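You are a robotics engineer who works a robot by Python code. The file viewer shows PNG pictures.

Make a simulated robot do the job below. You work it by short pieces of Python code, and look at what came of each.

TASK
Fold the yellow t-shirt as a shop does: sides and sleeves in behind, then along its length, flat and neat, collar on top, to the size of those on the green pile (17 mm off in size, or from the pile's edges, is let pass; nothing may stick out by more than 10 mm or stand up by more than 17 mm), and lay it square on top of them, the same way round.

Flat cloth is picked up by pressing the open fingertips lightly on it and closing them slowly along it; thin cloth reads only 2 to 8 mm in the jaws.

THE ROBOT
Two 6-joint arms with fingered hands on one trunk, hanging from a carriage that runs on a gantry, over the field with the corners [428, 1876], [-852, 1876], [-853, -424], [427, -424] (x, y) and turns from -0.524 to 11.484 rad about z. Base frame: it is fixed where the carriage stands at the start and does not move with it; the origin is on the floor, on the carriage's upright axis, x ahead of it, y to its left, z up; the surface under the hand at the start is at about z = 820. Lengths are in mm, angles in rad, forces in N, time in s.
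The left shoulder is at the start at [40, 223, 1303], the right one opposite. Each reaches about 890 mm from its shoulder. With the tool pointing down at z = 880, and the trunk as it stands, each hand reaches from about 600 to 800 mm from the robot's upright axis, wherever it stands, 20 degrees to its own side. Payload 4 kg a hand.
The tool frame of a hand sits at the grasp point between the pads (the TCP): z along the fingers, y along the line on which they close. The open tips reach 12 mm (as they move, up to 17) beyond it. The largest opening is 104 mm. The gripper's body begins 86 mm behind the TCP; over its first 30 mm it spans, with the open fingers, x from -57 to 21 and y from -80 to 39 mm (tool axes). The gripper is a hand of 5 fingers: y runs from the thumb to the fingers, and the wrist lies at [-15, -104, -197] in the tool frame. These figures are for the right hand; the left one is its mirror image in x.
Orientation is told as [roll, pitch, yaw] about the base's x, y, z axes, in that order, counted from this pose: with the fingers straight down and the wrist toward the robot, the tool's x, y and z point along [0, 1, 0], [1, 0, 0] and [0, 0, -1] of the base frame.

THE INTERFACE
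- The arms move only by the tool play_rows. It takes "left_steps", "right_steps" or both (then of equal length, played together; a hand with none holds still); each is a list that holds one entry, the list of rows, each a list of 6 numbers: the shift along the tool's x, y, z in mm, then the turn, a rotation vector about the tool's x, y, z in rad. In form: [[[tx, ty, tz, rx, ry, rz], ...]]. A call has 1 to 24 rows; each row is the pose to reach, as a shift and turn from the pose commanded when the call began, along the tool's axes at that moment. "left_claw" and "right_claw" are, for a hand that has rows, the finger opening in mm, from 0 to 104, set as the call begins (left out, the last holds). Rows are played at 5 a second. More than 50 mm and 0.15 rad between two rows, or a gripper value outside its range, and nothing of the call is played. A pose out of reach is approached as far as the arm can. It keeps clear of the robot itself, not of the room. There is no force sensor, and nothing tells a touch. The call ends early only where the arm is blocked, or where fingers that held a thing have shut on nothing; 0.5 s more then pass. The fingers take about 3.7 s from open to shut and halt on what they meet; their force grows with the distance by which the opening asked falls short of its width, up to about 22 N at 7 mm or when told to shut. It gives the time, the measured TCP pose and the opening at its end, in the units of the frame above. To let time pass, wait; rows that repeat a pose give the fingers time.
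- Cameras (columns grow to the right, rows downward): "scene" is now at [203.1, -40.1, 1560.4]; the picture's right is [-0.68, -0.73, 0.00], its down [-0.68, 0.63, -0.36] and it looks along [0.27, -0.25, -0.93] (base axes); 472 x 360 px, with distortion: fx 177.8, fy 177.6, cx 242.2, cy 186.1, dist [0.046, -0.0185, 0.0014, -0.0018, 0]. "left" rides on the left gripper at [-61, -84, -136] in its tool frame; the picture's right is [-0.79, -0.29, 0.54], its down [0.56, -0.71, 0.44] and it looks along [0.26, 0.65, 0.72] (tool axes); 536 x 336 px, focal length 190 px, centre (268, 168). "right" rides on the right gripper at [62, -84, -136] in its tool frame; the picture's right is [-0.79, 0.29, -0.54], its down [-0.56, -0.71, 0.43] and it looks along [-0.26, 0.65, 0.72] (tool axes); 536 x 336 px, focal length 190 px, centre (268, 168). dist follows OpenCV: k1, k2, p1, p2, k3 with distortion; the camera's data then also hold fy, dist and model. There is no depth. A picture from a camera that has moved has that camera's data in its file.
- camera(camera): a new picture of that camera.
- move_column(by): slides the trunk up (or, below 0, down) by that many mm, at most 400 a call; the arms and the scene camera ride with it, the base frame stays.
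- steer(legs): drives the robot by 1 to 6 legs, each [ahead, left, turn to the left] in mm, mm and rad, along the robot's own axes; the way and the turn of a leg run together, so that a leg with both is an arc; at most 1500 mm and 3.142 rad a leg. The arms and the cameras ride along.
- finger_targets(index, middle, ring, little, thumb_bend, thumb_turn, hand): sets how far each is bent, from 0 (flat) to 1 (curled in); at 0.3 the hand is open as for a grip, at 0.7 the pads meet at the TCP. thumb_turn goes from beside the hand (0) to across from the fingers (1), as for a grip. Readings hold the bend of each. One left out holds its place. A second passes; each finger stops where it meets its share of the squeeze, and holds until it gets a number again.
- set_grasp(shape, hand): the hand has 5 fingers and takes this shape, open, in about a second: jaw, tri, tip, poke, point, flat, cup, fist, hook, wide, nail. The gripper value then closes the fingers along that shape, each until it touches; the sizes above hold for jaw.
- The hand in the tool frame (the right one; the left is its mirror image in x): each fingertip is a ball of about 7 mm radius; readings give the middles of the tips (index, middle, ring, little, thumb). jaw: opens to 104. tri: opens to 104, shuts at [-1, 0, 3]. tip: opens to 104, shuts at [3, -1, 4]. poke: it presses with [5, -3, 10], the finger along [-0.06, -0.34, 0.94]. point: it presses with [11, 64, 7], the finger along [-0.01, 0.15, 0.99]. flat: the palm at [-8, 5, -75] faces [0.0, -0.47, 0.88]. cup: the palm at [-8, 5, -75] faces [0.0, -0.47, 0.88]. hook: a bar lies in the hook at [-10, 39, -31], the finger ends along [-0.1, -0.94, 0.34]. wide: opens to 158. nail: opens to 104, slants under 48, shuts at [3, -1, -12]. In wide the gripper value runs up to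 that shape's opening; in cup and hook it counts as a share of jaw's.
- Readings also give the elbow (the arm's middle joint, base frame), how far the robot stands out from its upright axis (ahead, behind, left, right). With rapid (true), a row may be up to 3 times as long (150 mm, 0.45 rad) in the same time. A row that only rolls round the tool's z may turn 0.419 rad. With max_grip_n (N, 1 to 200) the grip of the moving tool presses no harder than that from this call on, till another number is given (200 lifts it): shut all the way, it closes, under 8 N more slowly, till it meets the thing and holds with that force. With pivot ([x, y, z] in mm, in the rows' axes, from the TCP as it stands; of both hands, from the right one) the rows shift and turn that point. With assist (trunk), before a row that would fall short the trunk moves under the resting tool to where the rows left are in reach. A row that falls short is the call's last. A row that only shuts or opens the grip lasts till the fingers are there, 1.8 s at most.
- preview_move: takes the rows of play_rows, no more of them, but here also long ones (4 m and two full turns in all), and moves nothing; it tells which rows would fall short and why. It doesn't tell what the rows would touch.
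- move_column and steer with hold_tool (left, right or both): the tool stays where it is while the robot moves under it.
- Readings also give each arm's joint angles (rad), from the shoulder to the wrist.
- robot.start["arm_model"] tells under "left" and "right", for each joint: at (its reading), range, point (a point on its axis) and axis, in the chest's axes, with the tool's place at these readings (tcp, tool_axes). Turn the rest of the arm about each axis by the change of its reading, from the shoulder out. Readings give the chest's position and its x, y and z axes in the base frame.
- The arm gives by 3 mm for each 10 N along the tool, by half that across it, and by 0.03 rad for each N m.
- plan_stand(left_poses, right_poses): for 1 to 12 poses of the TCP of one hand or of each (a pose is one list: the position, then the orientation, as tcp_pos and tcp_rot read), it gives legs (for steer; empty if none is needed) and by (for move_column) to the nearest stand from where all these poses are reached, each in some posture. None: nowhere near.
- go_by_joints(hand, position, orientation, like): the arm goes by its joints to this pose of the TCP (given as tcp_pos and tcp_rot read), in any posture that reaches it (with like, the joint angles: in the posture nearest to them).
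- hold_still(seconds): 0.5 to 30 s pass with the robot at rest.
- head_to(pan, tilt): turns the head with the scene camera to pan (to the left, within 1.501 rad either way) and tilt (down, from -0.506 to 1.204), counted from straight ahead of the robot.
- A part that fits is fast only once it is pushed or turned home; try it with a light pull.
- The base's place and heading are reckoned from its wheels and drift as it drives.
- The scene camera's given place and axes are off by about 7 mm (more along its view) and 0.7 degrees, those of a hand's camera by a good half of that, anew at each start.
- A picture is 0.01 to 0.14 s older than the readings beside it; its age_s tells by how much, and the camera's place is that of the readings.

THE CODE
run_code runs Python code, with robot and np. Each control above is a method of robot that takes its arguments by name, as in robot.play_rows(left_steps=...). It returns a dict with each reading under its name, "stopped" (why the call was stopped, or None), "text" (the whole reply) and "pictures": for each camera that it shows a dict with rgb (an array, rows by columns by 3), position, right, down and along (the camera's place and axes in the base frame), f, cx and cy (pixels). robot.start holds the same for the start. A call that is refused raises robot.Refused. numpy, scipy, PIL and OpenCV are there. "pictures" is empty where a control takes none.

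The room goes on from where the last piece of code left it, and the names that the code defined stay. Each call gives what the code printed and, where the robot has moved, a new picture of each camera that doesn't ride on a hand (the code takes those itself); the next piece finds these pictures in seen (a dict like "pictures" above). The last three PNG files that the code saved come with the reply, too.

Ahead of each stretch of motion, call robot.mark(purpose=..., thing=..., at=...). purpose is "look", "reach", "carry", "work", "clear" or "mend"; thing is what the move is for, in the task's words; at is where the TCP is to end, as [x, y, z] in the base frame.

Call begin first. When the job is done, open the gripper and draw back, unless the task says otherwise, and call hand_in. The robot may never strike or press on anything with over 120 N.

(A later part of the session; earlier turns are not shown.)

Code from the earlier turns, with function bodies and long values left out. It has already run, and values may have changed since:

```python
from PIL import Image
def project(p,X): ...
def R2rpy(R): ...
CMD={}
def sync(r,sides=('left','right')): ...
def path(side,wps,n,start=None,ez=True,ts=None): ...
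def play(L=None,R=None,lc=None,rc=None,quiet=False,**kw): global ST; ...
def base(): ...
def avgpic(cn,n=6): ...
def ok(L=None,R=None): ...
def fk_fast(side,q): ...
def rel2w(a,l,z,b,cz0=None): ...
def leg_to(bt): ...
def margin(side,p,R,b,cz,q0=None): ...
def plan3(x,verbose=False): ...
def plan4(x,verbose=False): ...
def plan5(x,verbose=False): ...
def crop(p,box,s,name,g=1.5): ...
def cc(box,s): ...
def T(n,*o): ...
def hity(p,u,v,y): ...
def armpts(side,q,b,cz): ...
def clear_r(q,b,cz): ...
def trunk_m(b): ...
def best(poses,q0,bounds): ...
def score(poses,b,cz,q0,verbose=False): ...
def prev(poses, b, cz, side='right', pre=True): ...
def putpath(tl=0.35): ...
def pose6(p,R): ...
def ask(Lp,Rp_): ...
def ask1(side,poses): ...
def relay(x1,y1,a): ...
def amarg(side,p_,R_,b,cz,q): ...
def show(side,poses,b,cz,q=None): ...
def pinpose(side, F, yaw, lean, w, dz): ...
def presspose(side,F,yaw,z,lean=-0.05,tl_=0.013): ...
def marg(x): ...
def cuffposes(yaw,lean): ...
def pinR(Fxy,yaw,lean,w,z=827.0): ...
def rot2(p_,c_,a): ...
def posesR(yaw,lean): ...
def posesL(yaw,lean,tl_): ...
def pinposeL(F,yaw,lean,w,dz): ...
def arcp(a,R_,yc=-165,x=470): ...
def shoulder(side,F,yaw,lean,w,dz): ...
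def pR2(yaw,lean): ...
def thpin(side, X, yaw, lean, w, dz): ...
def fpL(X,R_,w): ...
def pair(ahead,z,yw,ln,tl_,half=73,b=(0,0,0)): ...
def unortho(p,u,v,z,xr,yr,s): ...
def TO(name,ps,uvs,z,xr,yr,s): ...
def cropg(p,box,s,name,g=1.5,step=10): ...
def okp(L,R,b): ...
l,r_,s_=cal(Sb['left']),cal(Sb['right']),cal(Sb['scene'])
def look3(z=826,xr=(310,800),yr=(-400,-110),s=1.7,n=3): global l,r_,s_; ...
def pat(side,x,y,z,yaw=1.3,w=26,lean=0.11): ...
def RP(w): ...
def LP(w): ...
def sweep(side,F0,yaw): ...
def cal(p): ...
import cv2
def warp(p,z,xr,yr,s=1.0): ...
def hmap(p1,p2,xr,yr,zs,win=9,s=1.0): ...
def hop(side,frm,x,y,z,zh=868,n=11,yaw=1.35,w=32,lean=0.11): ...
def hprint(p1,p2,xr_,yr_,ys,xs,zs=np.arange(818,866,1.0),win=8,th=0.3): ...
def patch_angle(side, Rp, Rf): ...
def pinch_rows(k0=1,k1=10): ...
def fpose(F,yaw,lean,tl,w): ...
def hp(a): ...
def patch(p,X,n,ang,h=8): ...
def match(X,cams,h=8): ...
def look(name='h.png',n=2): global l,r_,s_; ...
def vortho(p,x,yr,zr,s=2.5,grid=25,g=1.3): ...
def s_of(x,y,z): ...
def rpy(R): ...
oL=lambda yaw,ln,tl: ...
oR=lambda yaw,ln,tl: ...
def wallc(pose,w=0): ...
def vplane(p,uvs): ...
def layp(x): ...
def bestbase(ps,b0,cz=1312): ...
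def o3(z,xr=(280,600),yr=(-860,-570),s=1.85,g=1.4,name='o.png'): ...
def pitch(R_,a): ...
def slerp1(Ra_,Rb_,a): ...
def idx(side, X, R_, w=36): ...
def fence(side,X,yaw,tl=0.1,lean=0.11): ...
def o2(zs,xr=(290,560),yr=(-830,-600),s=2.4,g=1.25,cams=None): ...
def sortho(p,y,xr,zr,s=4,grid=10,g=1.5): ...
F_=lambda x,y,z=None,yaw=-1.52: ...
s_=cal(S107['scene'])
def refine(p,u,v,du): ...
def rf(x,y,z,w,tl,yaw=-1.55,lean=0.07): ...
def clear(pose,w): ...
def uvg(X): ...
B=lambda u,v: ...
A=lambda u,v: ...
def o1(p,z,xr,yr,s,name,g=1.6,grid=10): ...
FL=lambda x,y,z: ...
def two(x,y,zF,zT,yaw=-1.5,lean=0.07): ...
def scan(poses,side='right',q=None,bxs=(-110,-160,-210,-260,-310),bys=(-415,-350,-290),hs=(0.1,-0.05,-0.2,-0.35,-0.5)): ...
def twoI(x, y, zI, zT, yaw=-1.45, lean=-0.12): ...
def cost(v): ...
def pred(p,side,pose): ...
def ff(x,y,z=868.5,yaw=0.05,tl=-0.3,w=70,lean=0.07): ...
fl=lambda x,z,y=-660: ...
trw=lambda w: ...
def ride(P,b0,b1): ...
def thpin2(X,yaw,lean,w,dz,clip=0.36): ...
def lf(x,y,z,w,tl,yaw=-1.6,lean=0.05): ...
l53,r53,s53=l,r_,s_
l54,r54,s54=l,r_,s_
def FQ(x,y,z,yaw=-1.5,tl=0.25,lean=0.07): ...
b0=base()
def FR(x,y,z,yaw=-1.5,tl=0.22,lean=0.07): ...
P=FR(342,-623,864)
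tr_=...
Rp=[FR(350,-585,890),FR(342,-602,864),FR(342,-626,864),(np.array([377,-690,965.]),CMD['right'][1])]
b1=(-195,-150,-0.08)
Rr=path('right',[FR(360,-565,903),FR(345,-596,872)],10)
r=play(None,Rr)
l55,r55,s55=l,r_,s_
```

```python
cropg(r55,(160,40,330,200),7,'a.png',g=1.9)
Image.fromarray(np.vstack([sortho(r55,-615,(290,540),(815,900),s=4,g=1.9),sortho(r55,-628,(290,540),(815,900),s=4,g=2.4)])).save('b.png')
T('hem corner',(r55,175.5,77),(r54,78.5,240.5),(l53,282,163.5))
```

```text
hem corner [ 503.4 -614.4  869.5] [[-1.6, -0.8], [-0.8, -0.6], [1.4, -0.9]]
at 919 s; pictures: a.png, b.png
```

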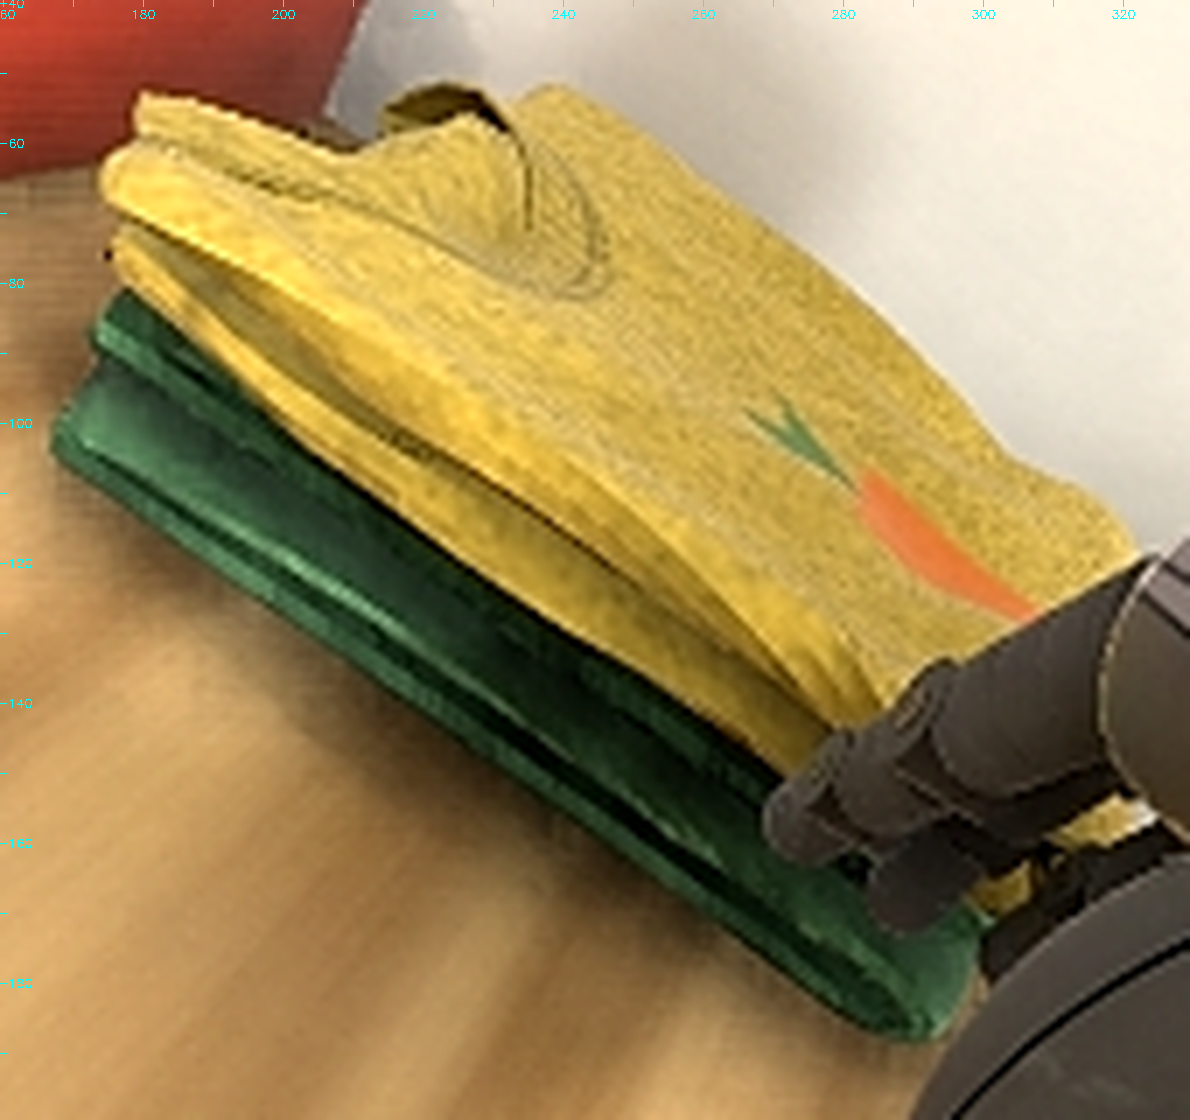

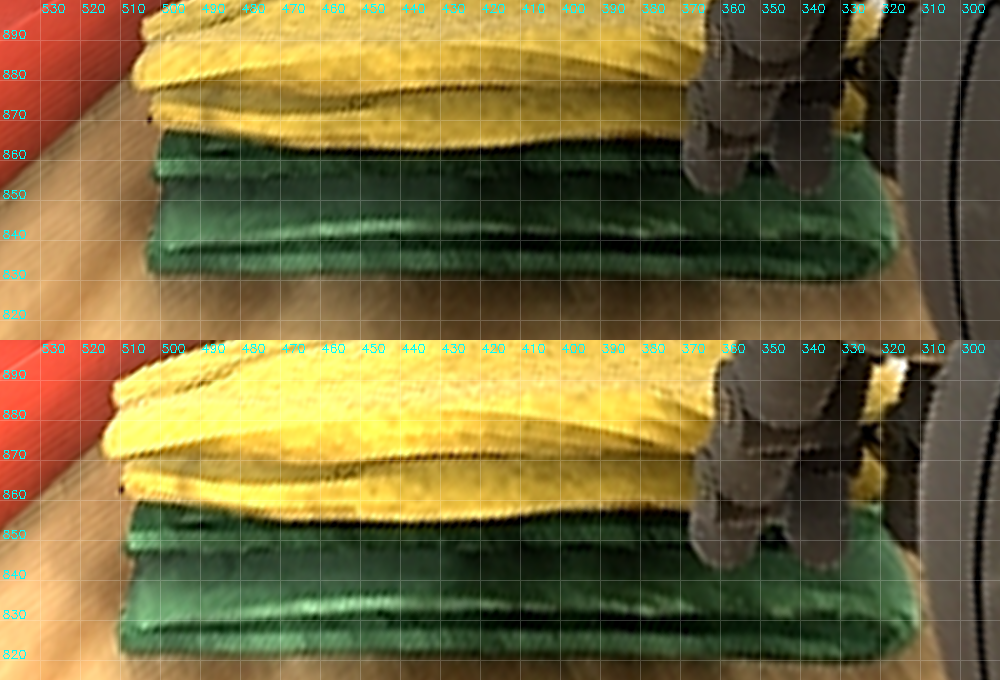

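```python
robot.mark(purpose='work',thing='yellow t-shirt, squaring it on the pile',at=np.round(FR(342,-621,865.3)[0]).tolist())
Rr=path('right',[FR(342,-605,865.3),FR(342,-621,865.3)],8); ok(None,Rr); r=play(None,Rr)
S156=look(n=3); l56,r56,s56=l,r_,s_
cropg(r56,(150,40,330,200),6,'a.png',g=1.7)
Image.fromarray(np.hstack([o1(p,878,(280,550),(-830,-590),2.6,None,g=1.5) for p in (s55,s56)])).save('b.png')
Image.fromarray(np.hstack([o1(p,878,(280,550),(-830,-590),2.6,None,g=1.5) for p in (r55,r56)])).save('c.png')
```

```text
t 921.3 stopped None chest [-194.0, -149.0, 1312.2]
  left [426.1, -152.3, 944.8] [-0.072, -0.1, -1.264] err [ 0.   0.6 -0.1] w 96.7 bend [0.31, 0.32, 0.32, 0.33, 0.33, 0.98]
     tips [[-11.1, 56.3, 3.3], [9.4, 56.9, 4.0], [31.1, 56.8, 1.3], [53.1, 51.5, -16.8], [0.3, -58.5, 2.1]]
  right [347.9, -564.3, 857.6] [0.072, -0.216, -1.499] err [ 0.2 -0.5  0.2] w 97.1 bend [0.32, 0.32, 0.31, 0.33, 0.19, 0.98]
     tips [[11.0, 56.2, 4.2], [-10.0, 56.6, 4.0], [-31.2, 56.9, 1.0], [-53.4, 52.2, -17.5], [0.3, -57.9, 2.8]]
at 922 s; pictures: scene, b.png, _t.png, c.png
```

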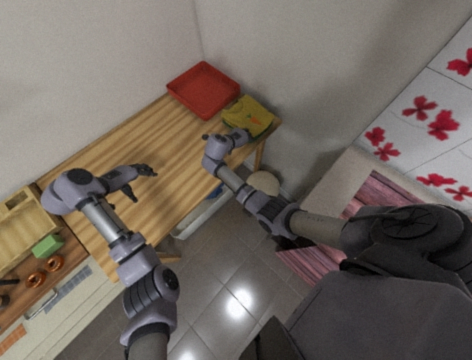

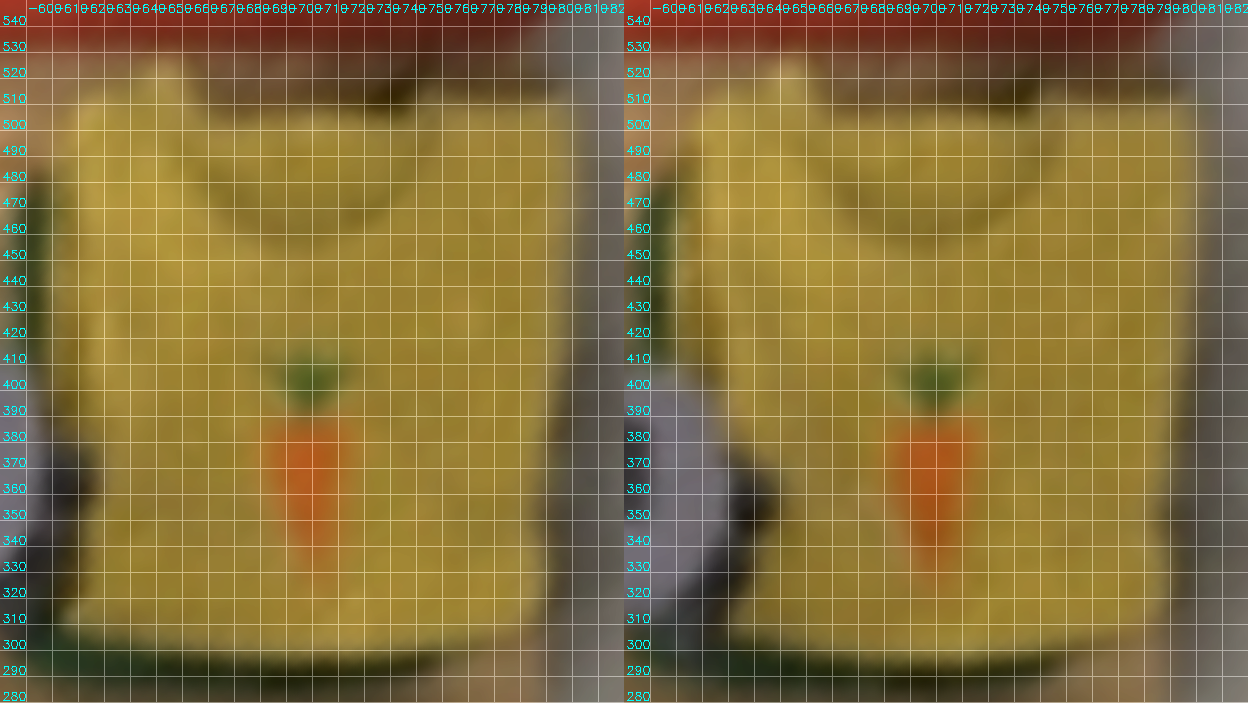

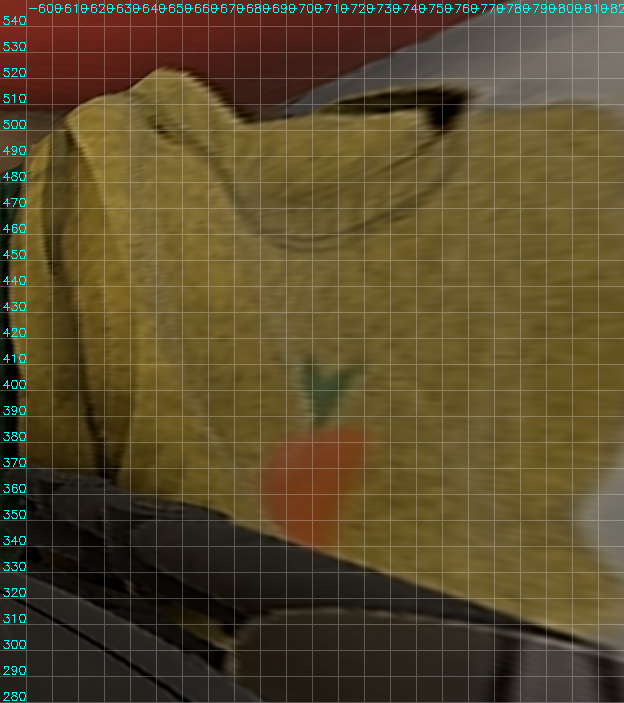

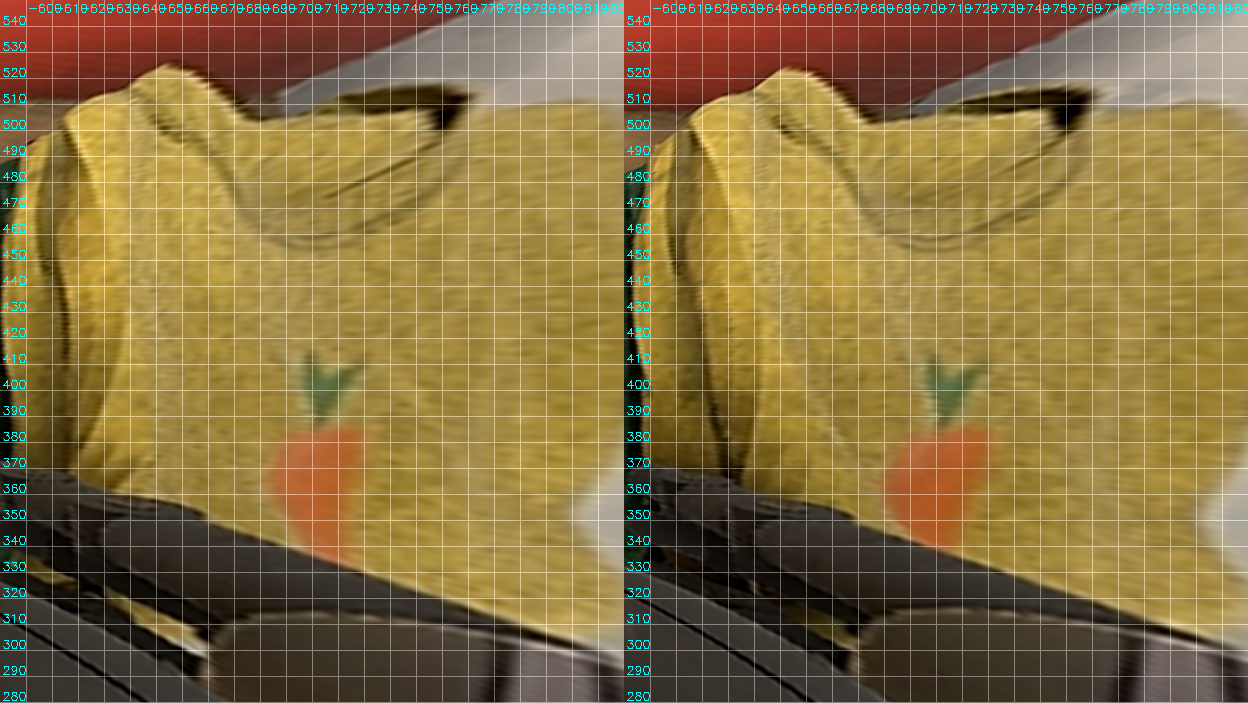

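View /tmp/_t.png

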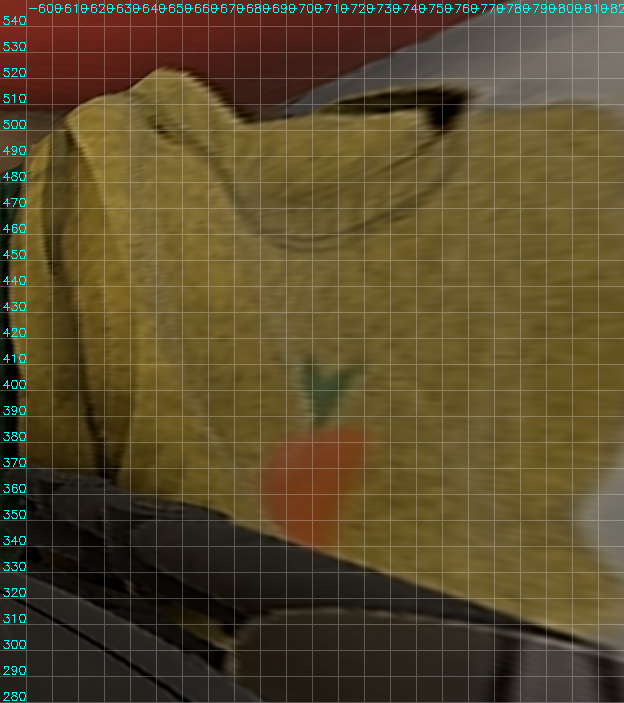

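```python
cropg(r56,(150,40,330,200),7,'a.png',g=1.7)
Image.fromarray(np.vstack([sortho(p,-625,(290,540),(815,915),s=4,g=1.9) for p in (r55,r56)])).save('b.png')
```

```text
at 922 s; pictures: a.png, b.png
```

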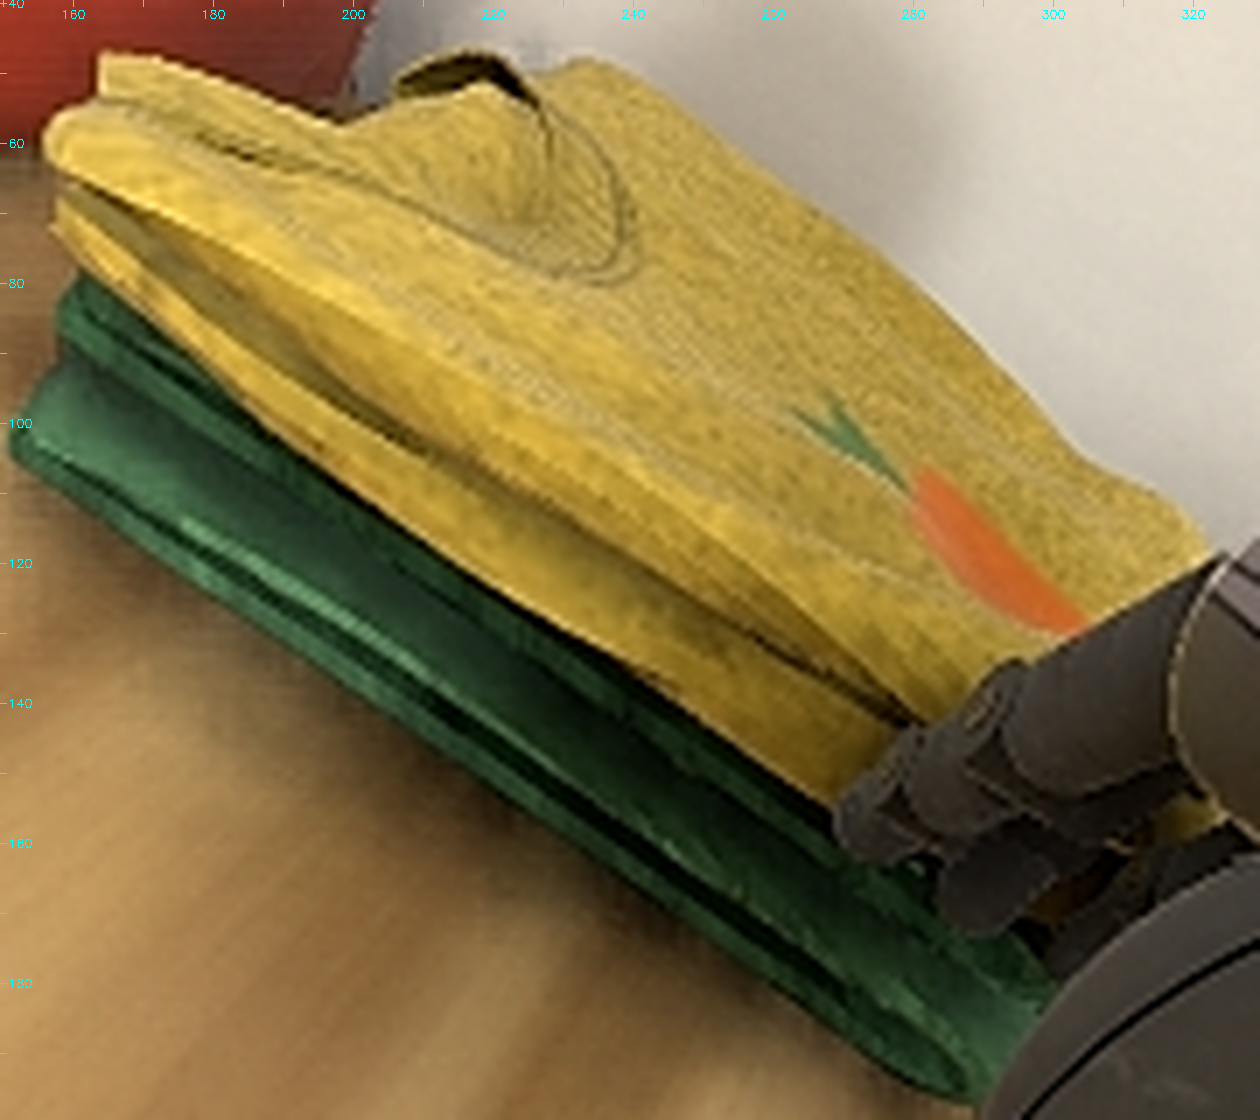

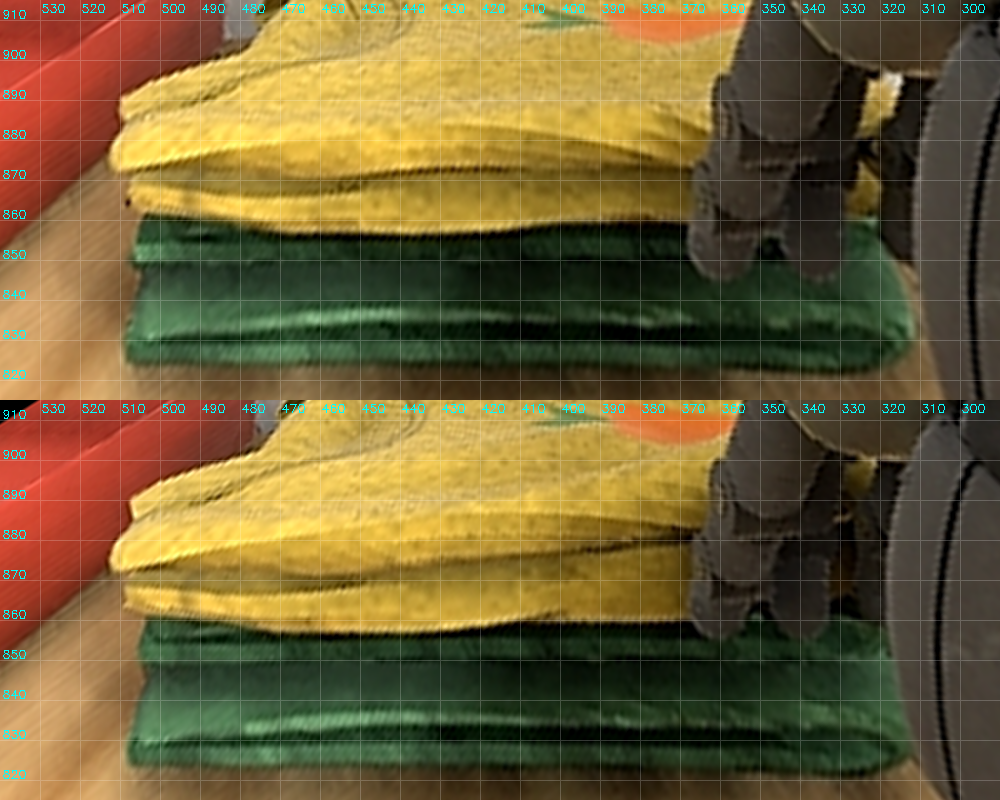

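```python
robot.mark(purpose='work',thing='yellow t-shirt, squaring it on the pile',at=np.round(FR(340,-629,867.5)[0]).tolist())
Rr=path('right',[FR(341,-624,867.3),FR(340,-629,867.5)],4); ok(None,Rr); r=play(None,Rr)
S157=look(n=3); l57,r57,s57=l,r_,s_
Image.fromarray(np.hstack([o1(p,878,(280,550),(-830,-590),2.6,None,g=1.5) for p in (s55,s57)])).save('b.png')
Image.fromarray(np.hstack([o1(p,878,(280,550),(-830,-590),2.6,None,g=1.5) for p in (r55,r57)])).save('c.png')
cropg(r57,(140,30,330,200),6,'a.png',g=1.7)
```

```text
t 922.6 stopped None chest [-194.0, -149.0, 1312.2]
  left [426.1, -152.3, 944.9] [-0.072, -0.1, -1.264] err [0.  0.6 0. ] w 96.7 bend [0.31, 0.32, 0.32, 0.33, 0.33, 0.98]
     tips [[-11.1, 56.3, 3.3], [9.4, 56.9, 4.0], [31.1, 56.8, 1.3], [53.1, 51.5, -16.8], [0.3, -58.5, 2.1]]
  right [345.5, -571.8, 860.0] [0.071, -0.216, -1.498] err [-0.2  0.   0.4] w 97.1 bend [0.32, 0.32, 0.31, 0.33, 0.19, 0.98]
     tips [[11.0, 56.2, 4.2], [-10.0, 56.6, 4.0], [-31.2, 56.9, 1.0], [-53.4, 52.2, -17.5], [0.3, -57.9, 2.8]]
at 923 s; pictures: scene, _t.png, c.png, a.png
```

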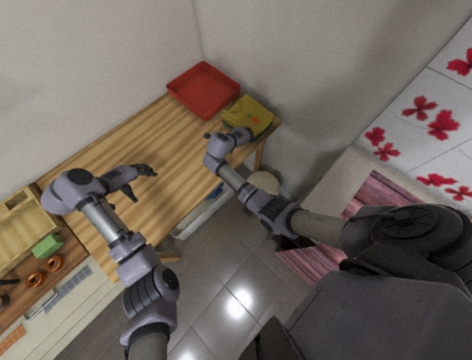

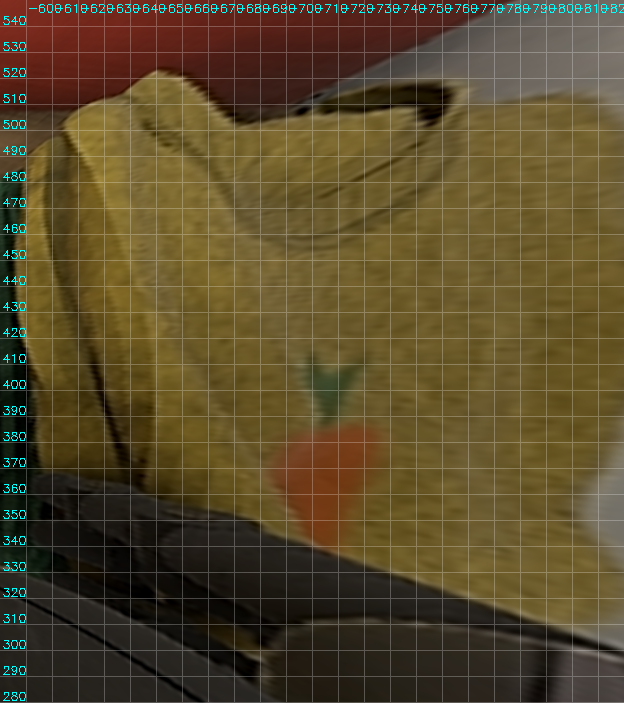

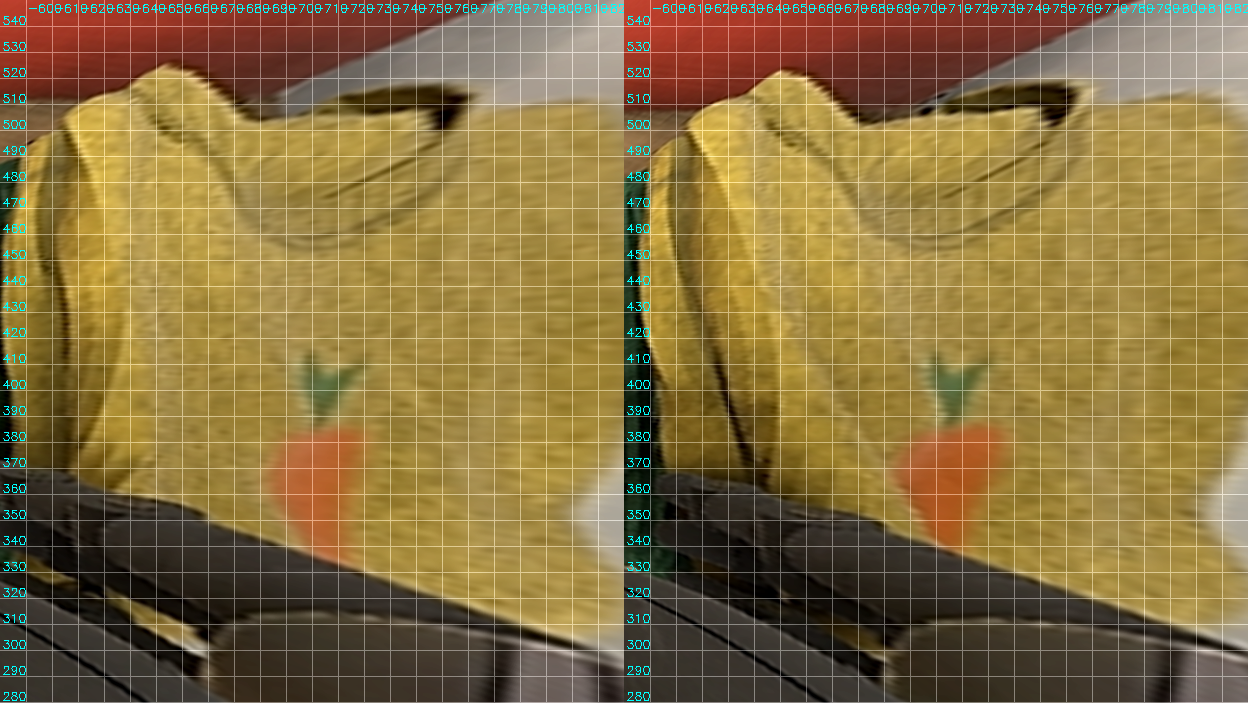

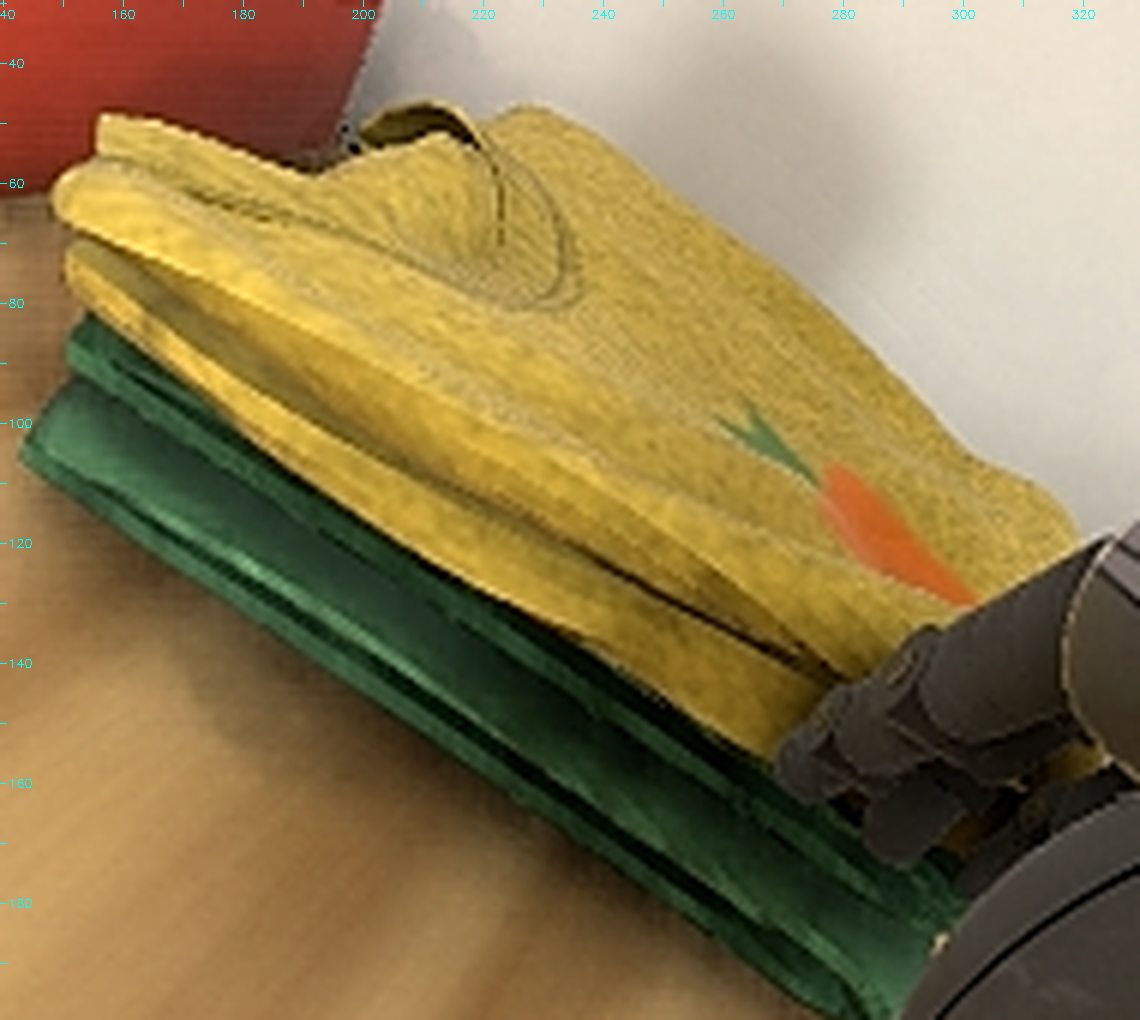

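```python
s57b=cal(avgpic('scene',6))
Image.fromarray(np.hstack([o1(p,878,(280,550),(-830,-590),2.6,None,g=1.5) for p in (s55,s57b)])).save('b.png')
def yedge(p,x,z=878,y0=-770,y1=-830):
    ys=np.arange(y0,y1,-0.25 if y1<y0 else 0.25); out=[]
    W=np.stack([np.stack([np.full_like(ys,xx),ys,np.full_like(ys,z)],-1) for xx in np.arange(x-6,x+7,2.)])
    uv=project(p,W).astype(np.float32); im=cv2.remap(np.asarray(p['rgb'],np.float32),uv[...,0],uv[...,1],cv2.INTER_CUBIC).mean(0)
    c=im[:,1]-im[:,2]; th=(c[:20].mean()+c[-20:].mean())/2
    return ys[np.argmax(c<th)]
for x in (320,340,360,400,440,480,500): print(x,[yedge(p,x) for p in (s55,s56,s57b)])
def carrot(p,z=880):
    xs=np.arange(320,400,0.5); ys=np.arange(-750,-670,0.5); X,Y=np.meshgrid(xs,ys)
    uv=project(p,np.stack([X,Y,np.full_like(X,z)],-1)).astype(np.float32); im=cv2.remap(np.asarray(p['rgb'],np.float32),uv[...,0],uv[...,1],cv2.INTER_CUBIC)
    w=np.clip(im[...,0]/im[...,1]-1.3,0,None); return np.round([(w*X).sum()/w.sum(),(w*Y).sum()/w.sum()],1)
print([carrot(p) for p in (s55,s56,s57b)])
```

```text
320 [np.float64(-797.5), np.float64(-797.0), np.float64(-799.5)]
340 [np.float64(-798.5), np.float64(-798.0), np.float64(-801.25)]
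360 [np.float64(-797.5), np.float64(-797.75), np.float64(-799.75)]
400 [np.float64(-803.5), np.float64(-803.25), np.float64(-804.75)]
440 [np.float64(-806.5), np.float64(-806.75), np.float64(-806.5)]
480 [np.float64(-809.75), np.float64(-809.75), np.float64(-809.5)]
500 [np.float64(-809.75), np.float64(-809.5), np.float64(-809.5)]
[array([ 363.7, -707.4]), array([ 362.4, -707. ]), array([ 363.5, -710.6])]
at 923 s; pictures: _t.png, b.png
```

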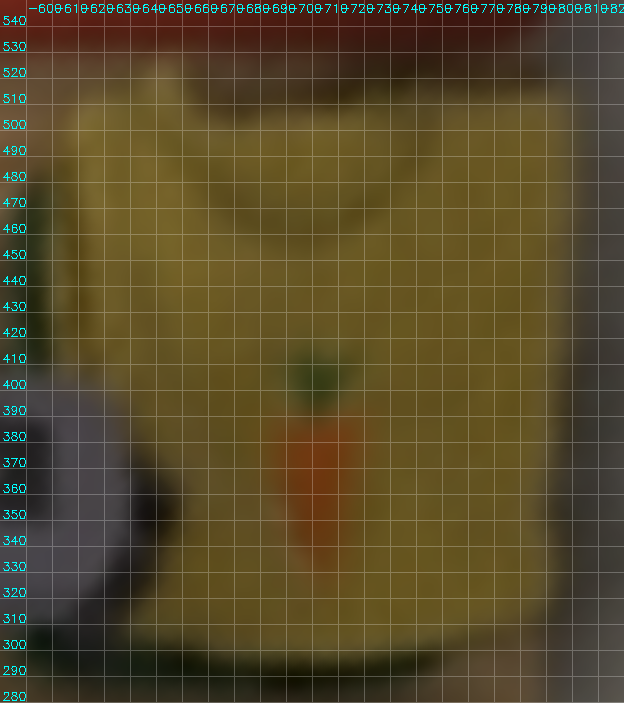

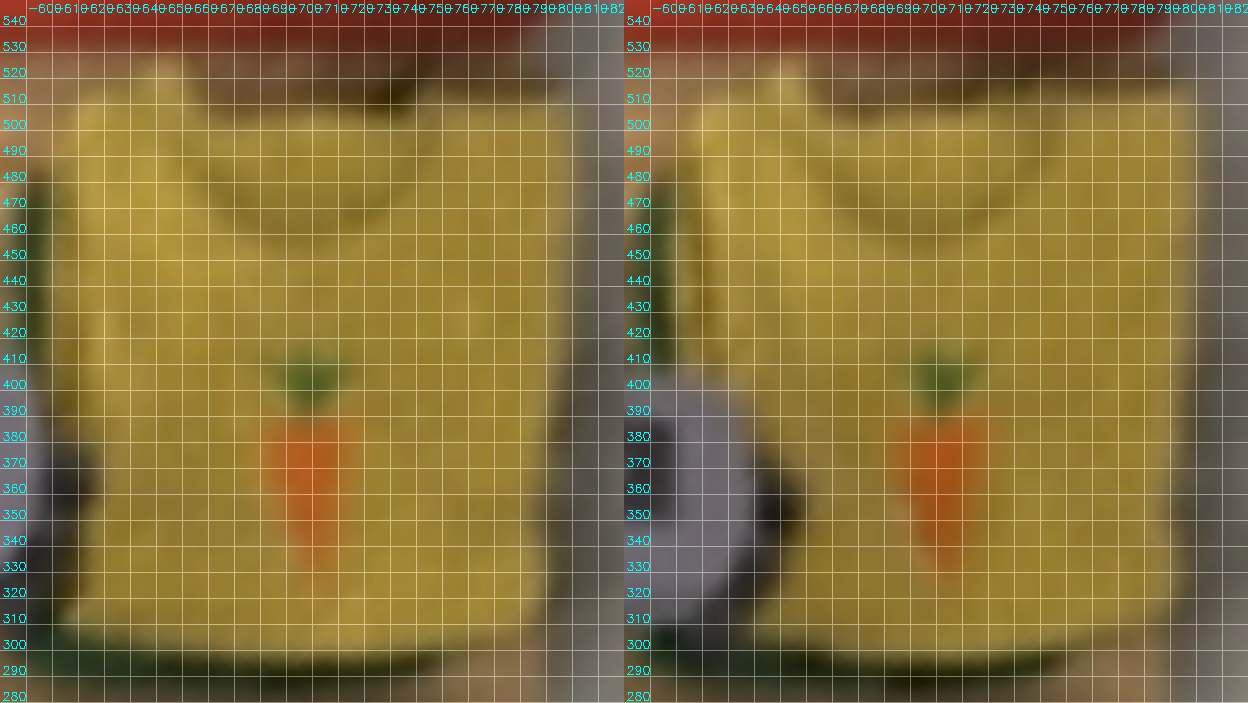

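```python
robot.mark(purpose='work',thing='yellow t-shirt, squaring it on the pile',at=np.round(FR(342,-637,867.7)[0]).tolist())
Rr=path('right',[FR(342,-637,867.7)],4); ok(None,Rr); r=play(None,Rr,quiet=True); print(r['right_tcp_pos'],r['stopped'])
S158=look(n=5); l58,r58,s58=l,r_,s_
for x in (320,340,360,400,440,480,500): print(x,[float(yedge(p,x)) for p in (s55,s57b,s58)])
print([carrot(p) for p in (s55,s57b,s58)])
Image.fromarray(np.hstack([o1(p,878,(280,550),(-830,-590),2.6,None,g=1.5) for p in (s55,s58,r58)])).save('b.png')
cropg(r58,(130,30,330,200),6,'a.png',g=1.7)
```

```text
[347.9, -579.7, 860.6] None
320 [-797.5, -799.5, -803.75]
340 [-798.5, -801.25, -808.75]
360 [-797.5, -799.75, -805.25]
400 [-803.5, -804.75, -807.25]
440 [-806.5, -806.5, -808.0]
480 [-809.75, -809.5, -809.25]
500 [-809.75, -809.5, -809.25]
[array([ 363.7, -707.4]), array([ 363.5, -710.6]), array([ 366.6, -715.6])]
at 924 s; pictures: scene, _t.png, b.png, a.png
```

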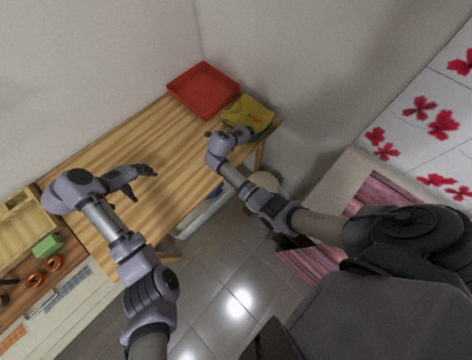

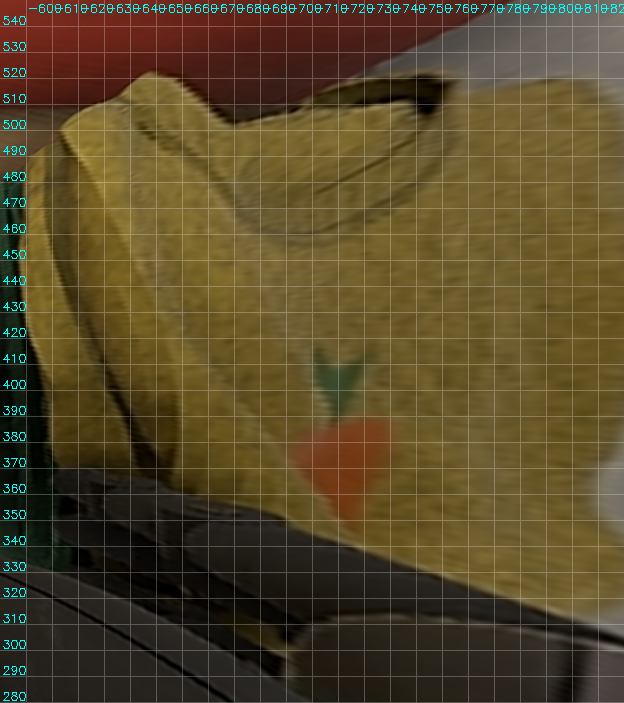

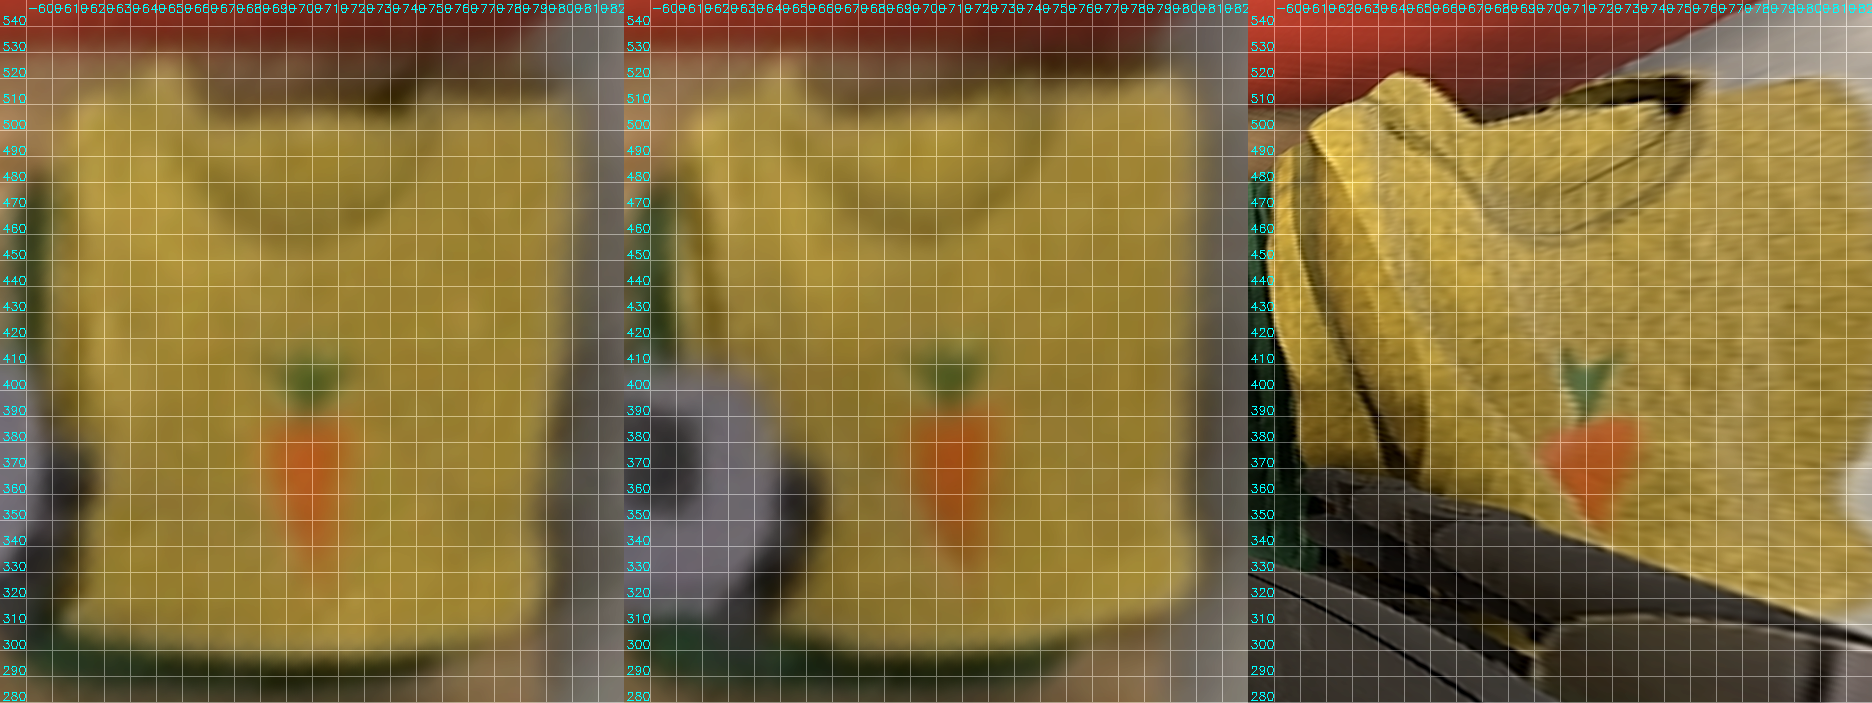

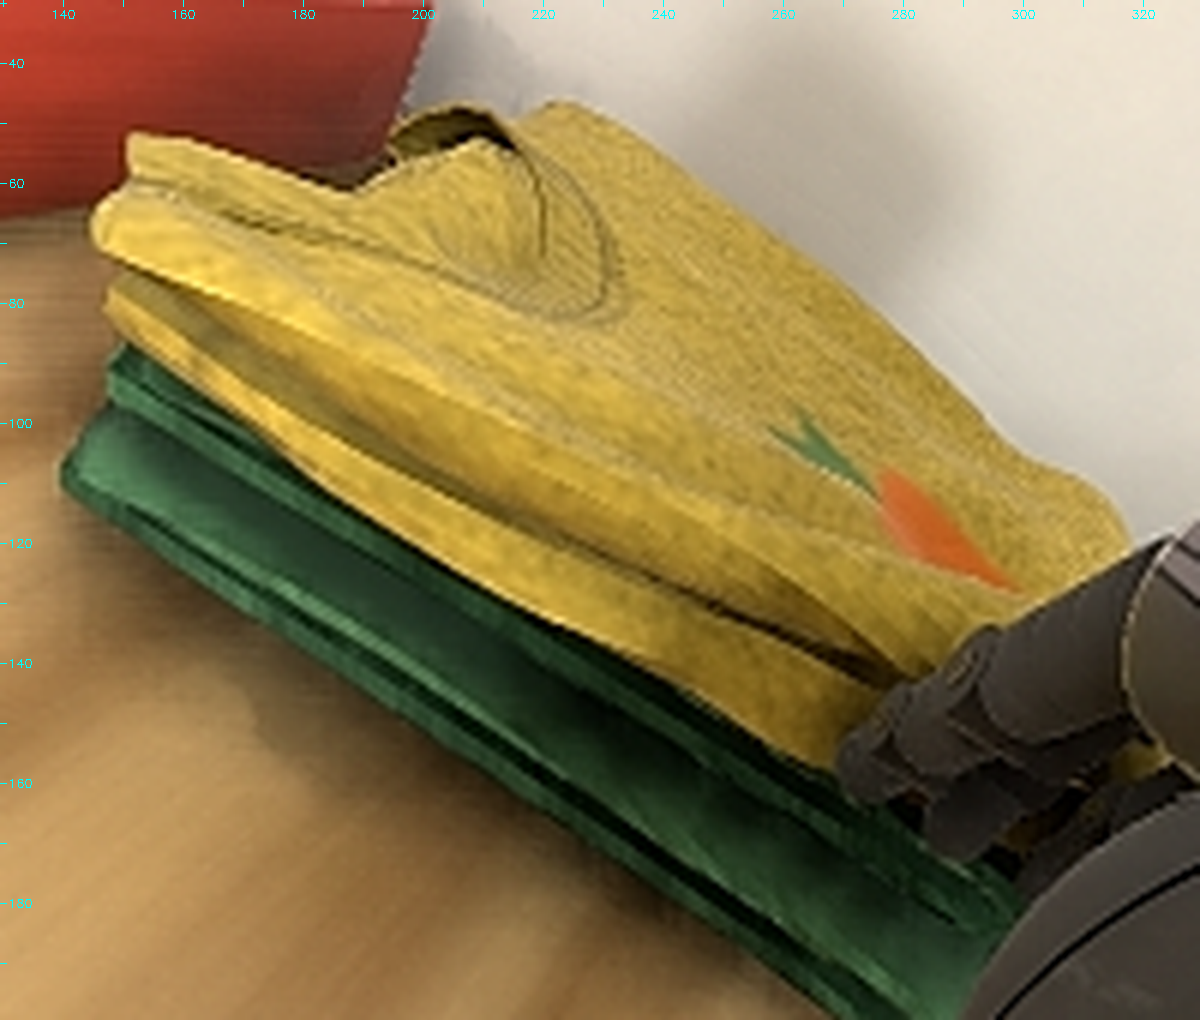

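```python
Rview=(np.array([385,-690,968.]),oR(-1.6,0.06,-0.12))
print(np.round(R2rpy(Rview[1]),2))
Rr=path('right',[FR(342,-607,869),FR(346,-598,905),(np.array([360,-590,945.]),oR(-1.53,0.06,0.08)),Rview],18,ts=[0,0.3,0.48,0.68,1])
print(np.round([ (p+R_@np.array([-10,57,4.])).tolist()+(p+R_@np.array([0,-58,3.])).tolist() for p,R_ in Rr]))
ok(None,Rr)
```

```text
[ 0.06  0.12 -1.6 ]
[[ 342. -633.  868.  344. -520.  844.]
 [ 342. -629.  868.  344. -516.  844.]
 [ 342. -624.  868.  344. -511.  844.]
 [ 342. -618.  868.  344. -505.  845.]
 [ 342. -613.  868.  344. -500.  845.]
 [ 342. -608.  869.  344. -495.  845.]
 [ 343. -603.  875.  345. -490.  852.]
 [ 344. -599.  892.  346. -486.  869.]
 [ 346. -599.  909.  349. -486.  887.]
 [ 348. -614.  926.  352. -499.  909.]
 [ 351. -636.  940.  356. -521.  930.]
 [ 354. -656.  947.  360. -541.  942.]
 [ 357. -674.  952.  365. -559.  951.]
 [ 361. -692.  955.  370. -577.  959.]
 [ 365. -709.  957.  375. -594.  964.]
 [ 368. -724.  958.  380. -610.  968.]
 [ 371. -736.  957.  384. -622.  971.]
 [ 374. -746.  957.  387. -632.  972.]]
at 924 s; pictures: scene
```

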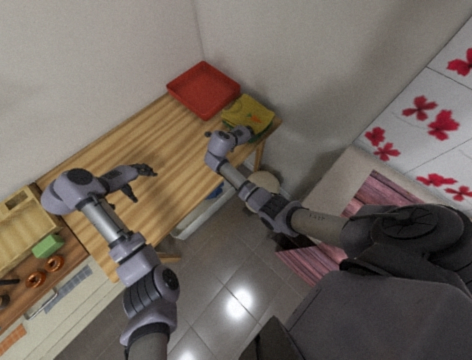

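```python
robot.mark(purpose='clear',thing='yellow t-shirt',at=np.round(FR(345,-598,895)[0]).tolist())
Rr=path('right',[FR(342,-607,869),FR(345,-598,895)],9,ts=[0,0.65,1]); ok(None,Rr); r=play(None,Rr,quiet=True); print(r['right_tcp_pos'],r['stopped'])
S159=look(n=4); l59,r59,s59=l,r_,s_
for x in (320,340,360,400,440,480,500): print(x,[float(yedge(p,x)) for p in (s55,s58,s59)])
print([carrot(p) for p in (s55,s58,s59)])
Image.fromarray(np.hstack([o1(p,878,(280,550),(-830,-590),2.6,None,g=1.5) for p in (s55,s59,r59)])).save('b.png')
cropg(r59,(150,40,340,210),6,'a.png',g=1.7)
```

```text
[350.9, -541.0, 887.1] None
320 [-797.5, -803.75, -804.0]
340 [-798.5, -808.75, -809.25]
360 [-797.5, -805.25, -805.75]
400 [-803.5, -807.25, -808.0]
440 [-806.5, -808.0, -808.25]
480 [-809.75, -809.25, -809.75]
500 [-809.75, -809.25, -809.25]
[array([ 363.7, -707.4]), array([ 366.6, -715.6]), array([ 365.6, -715.4])]
at 927 s; pictures: scene, _t.png, b.png, a.png
```

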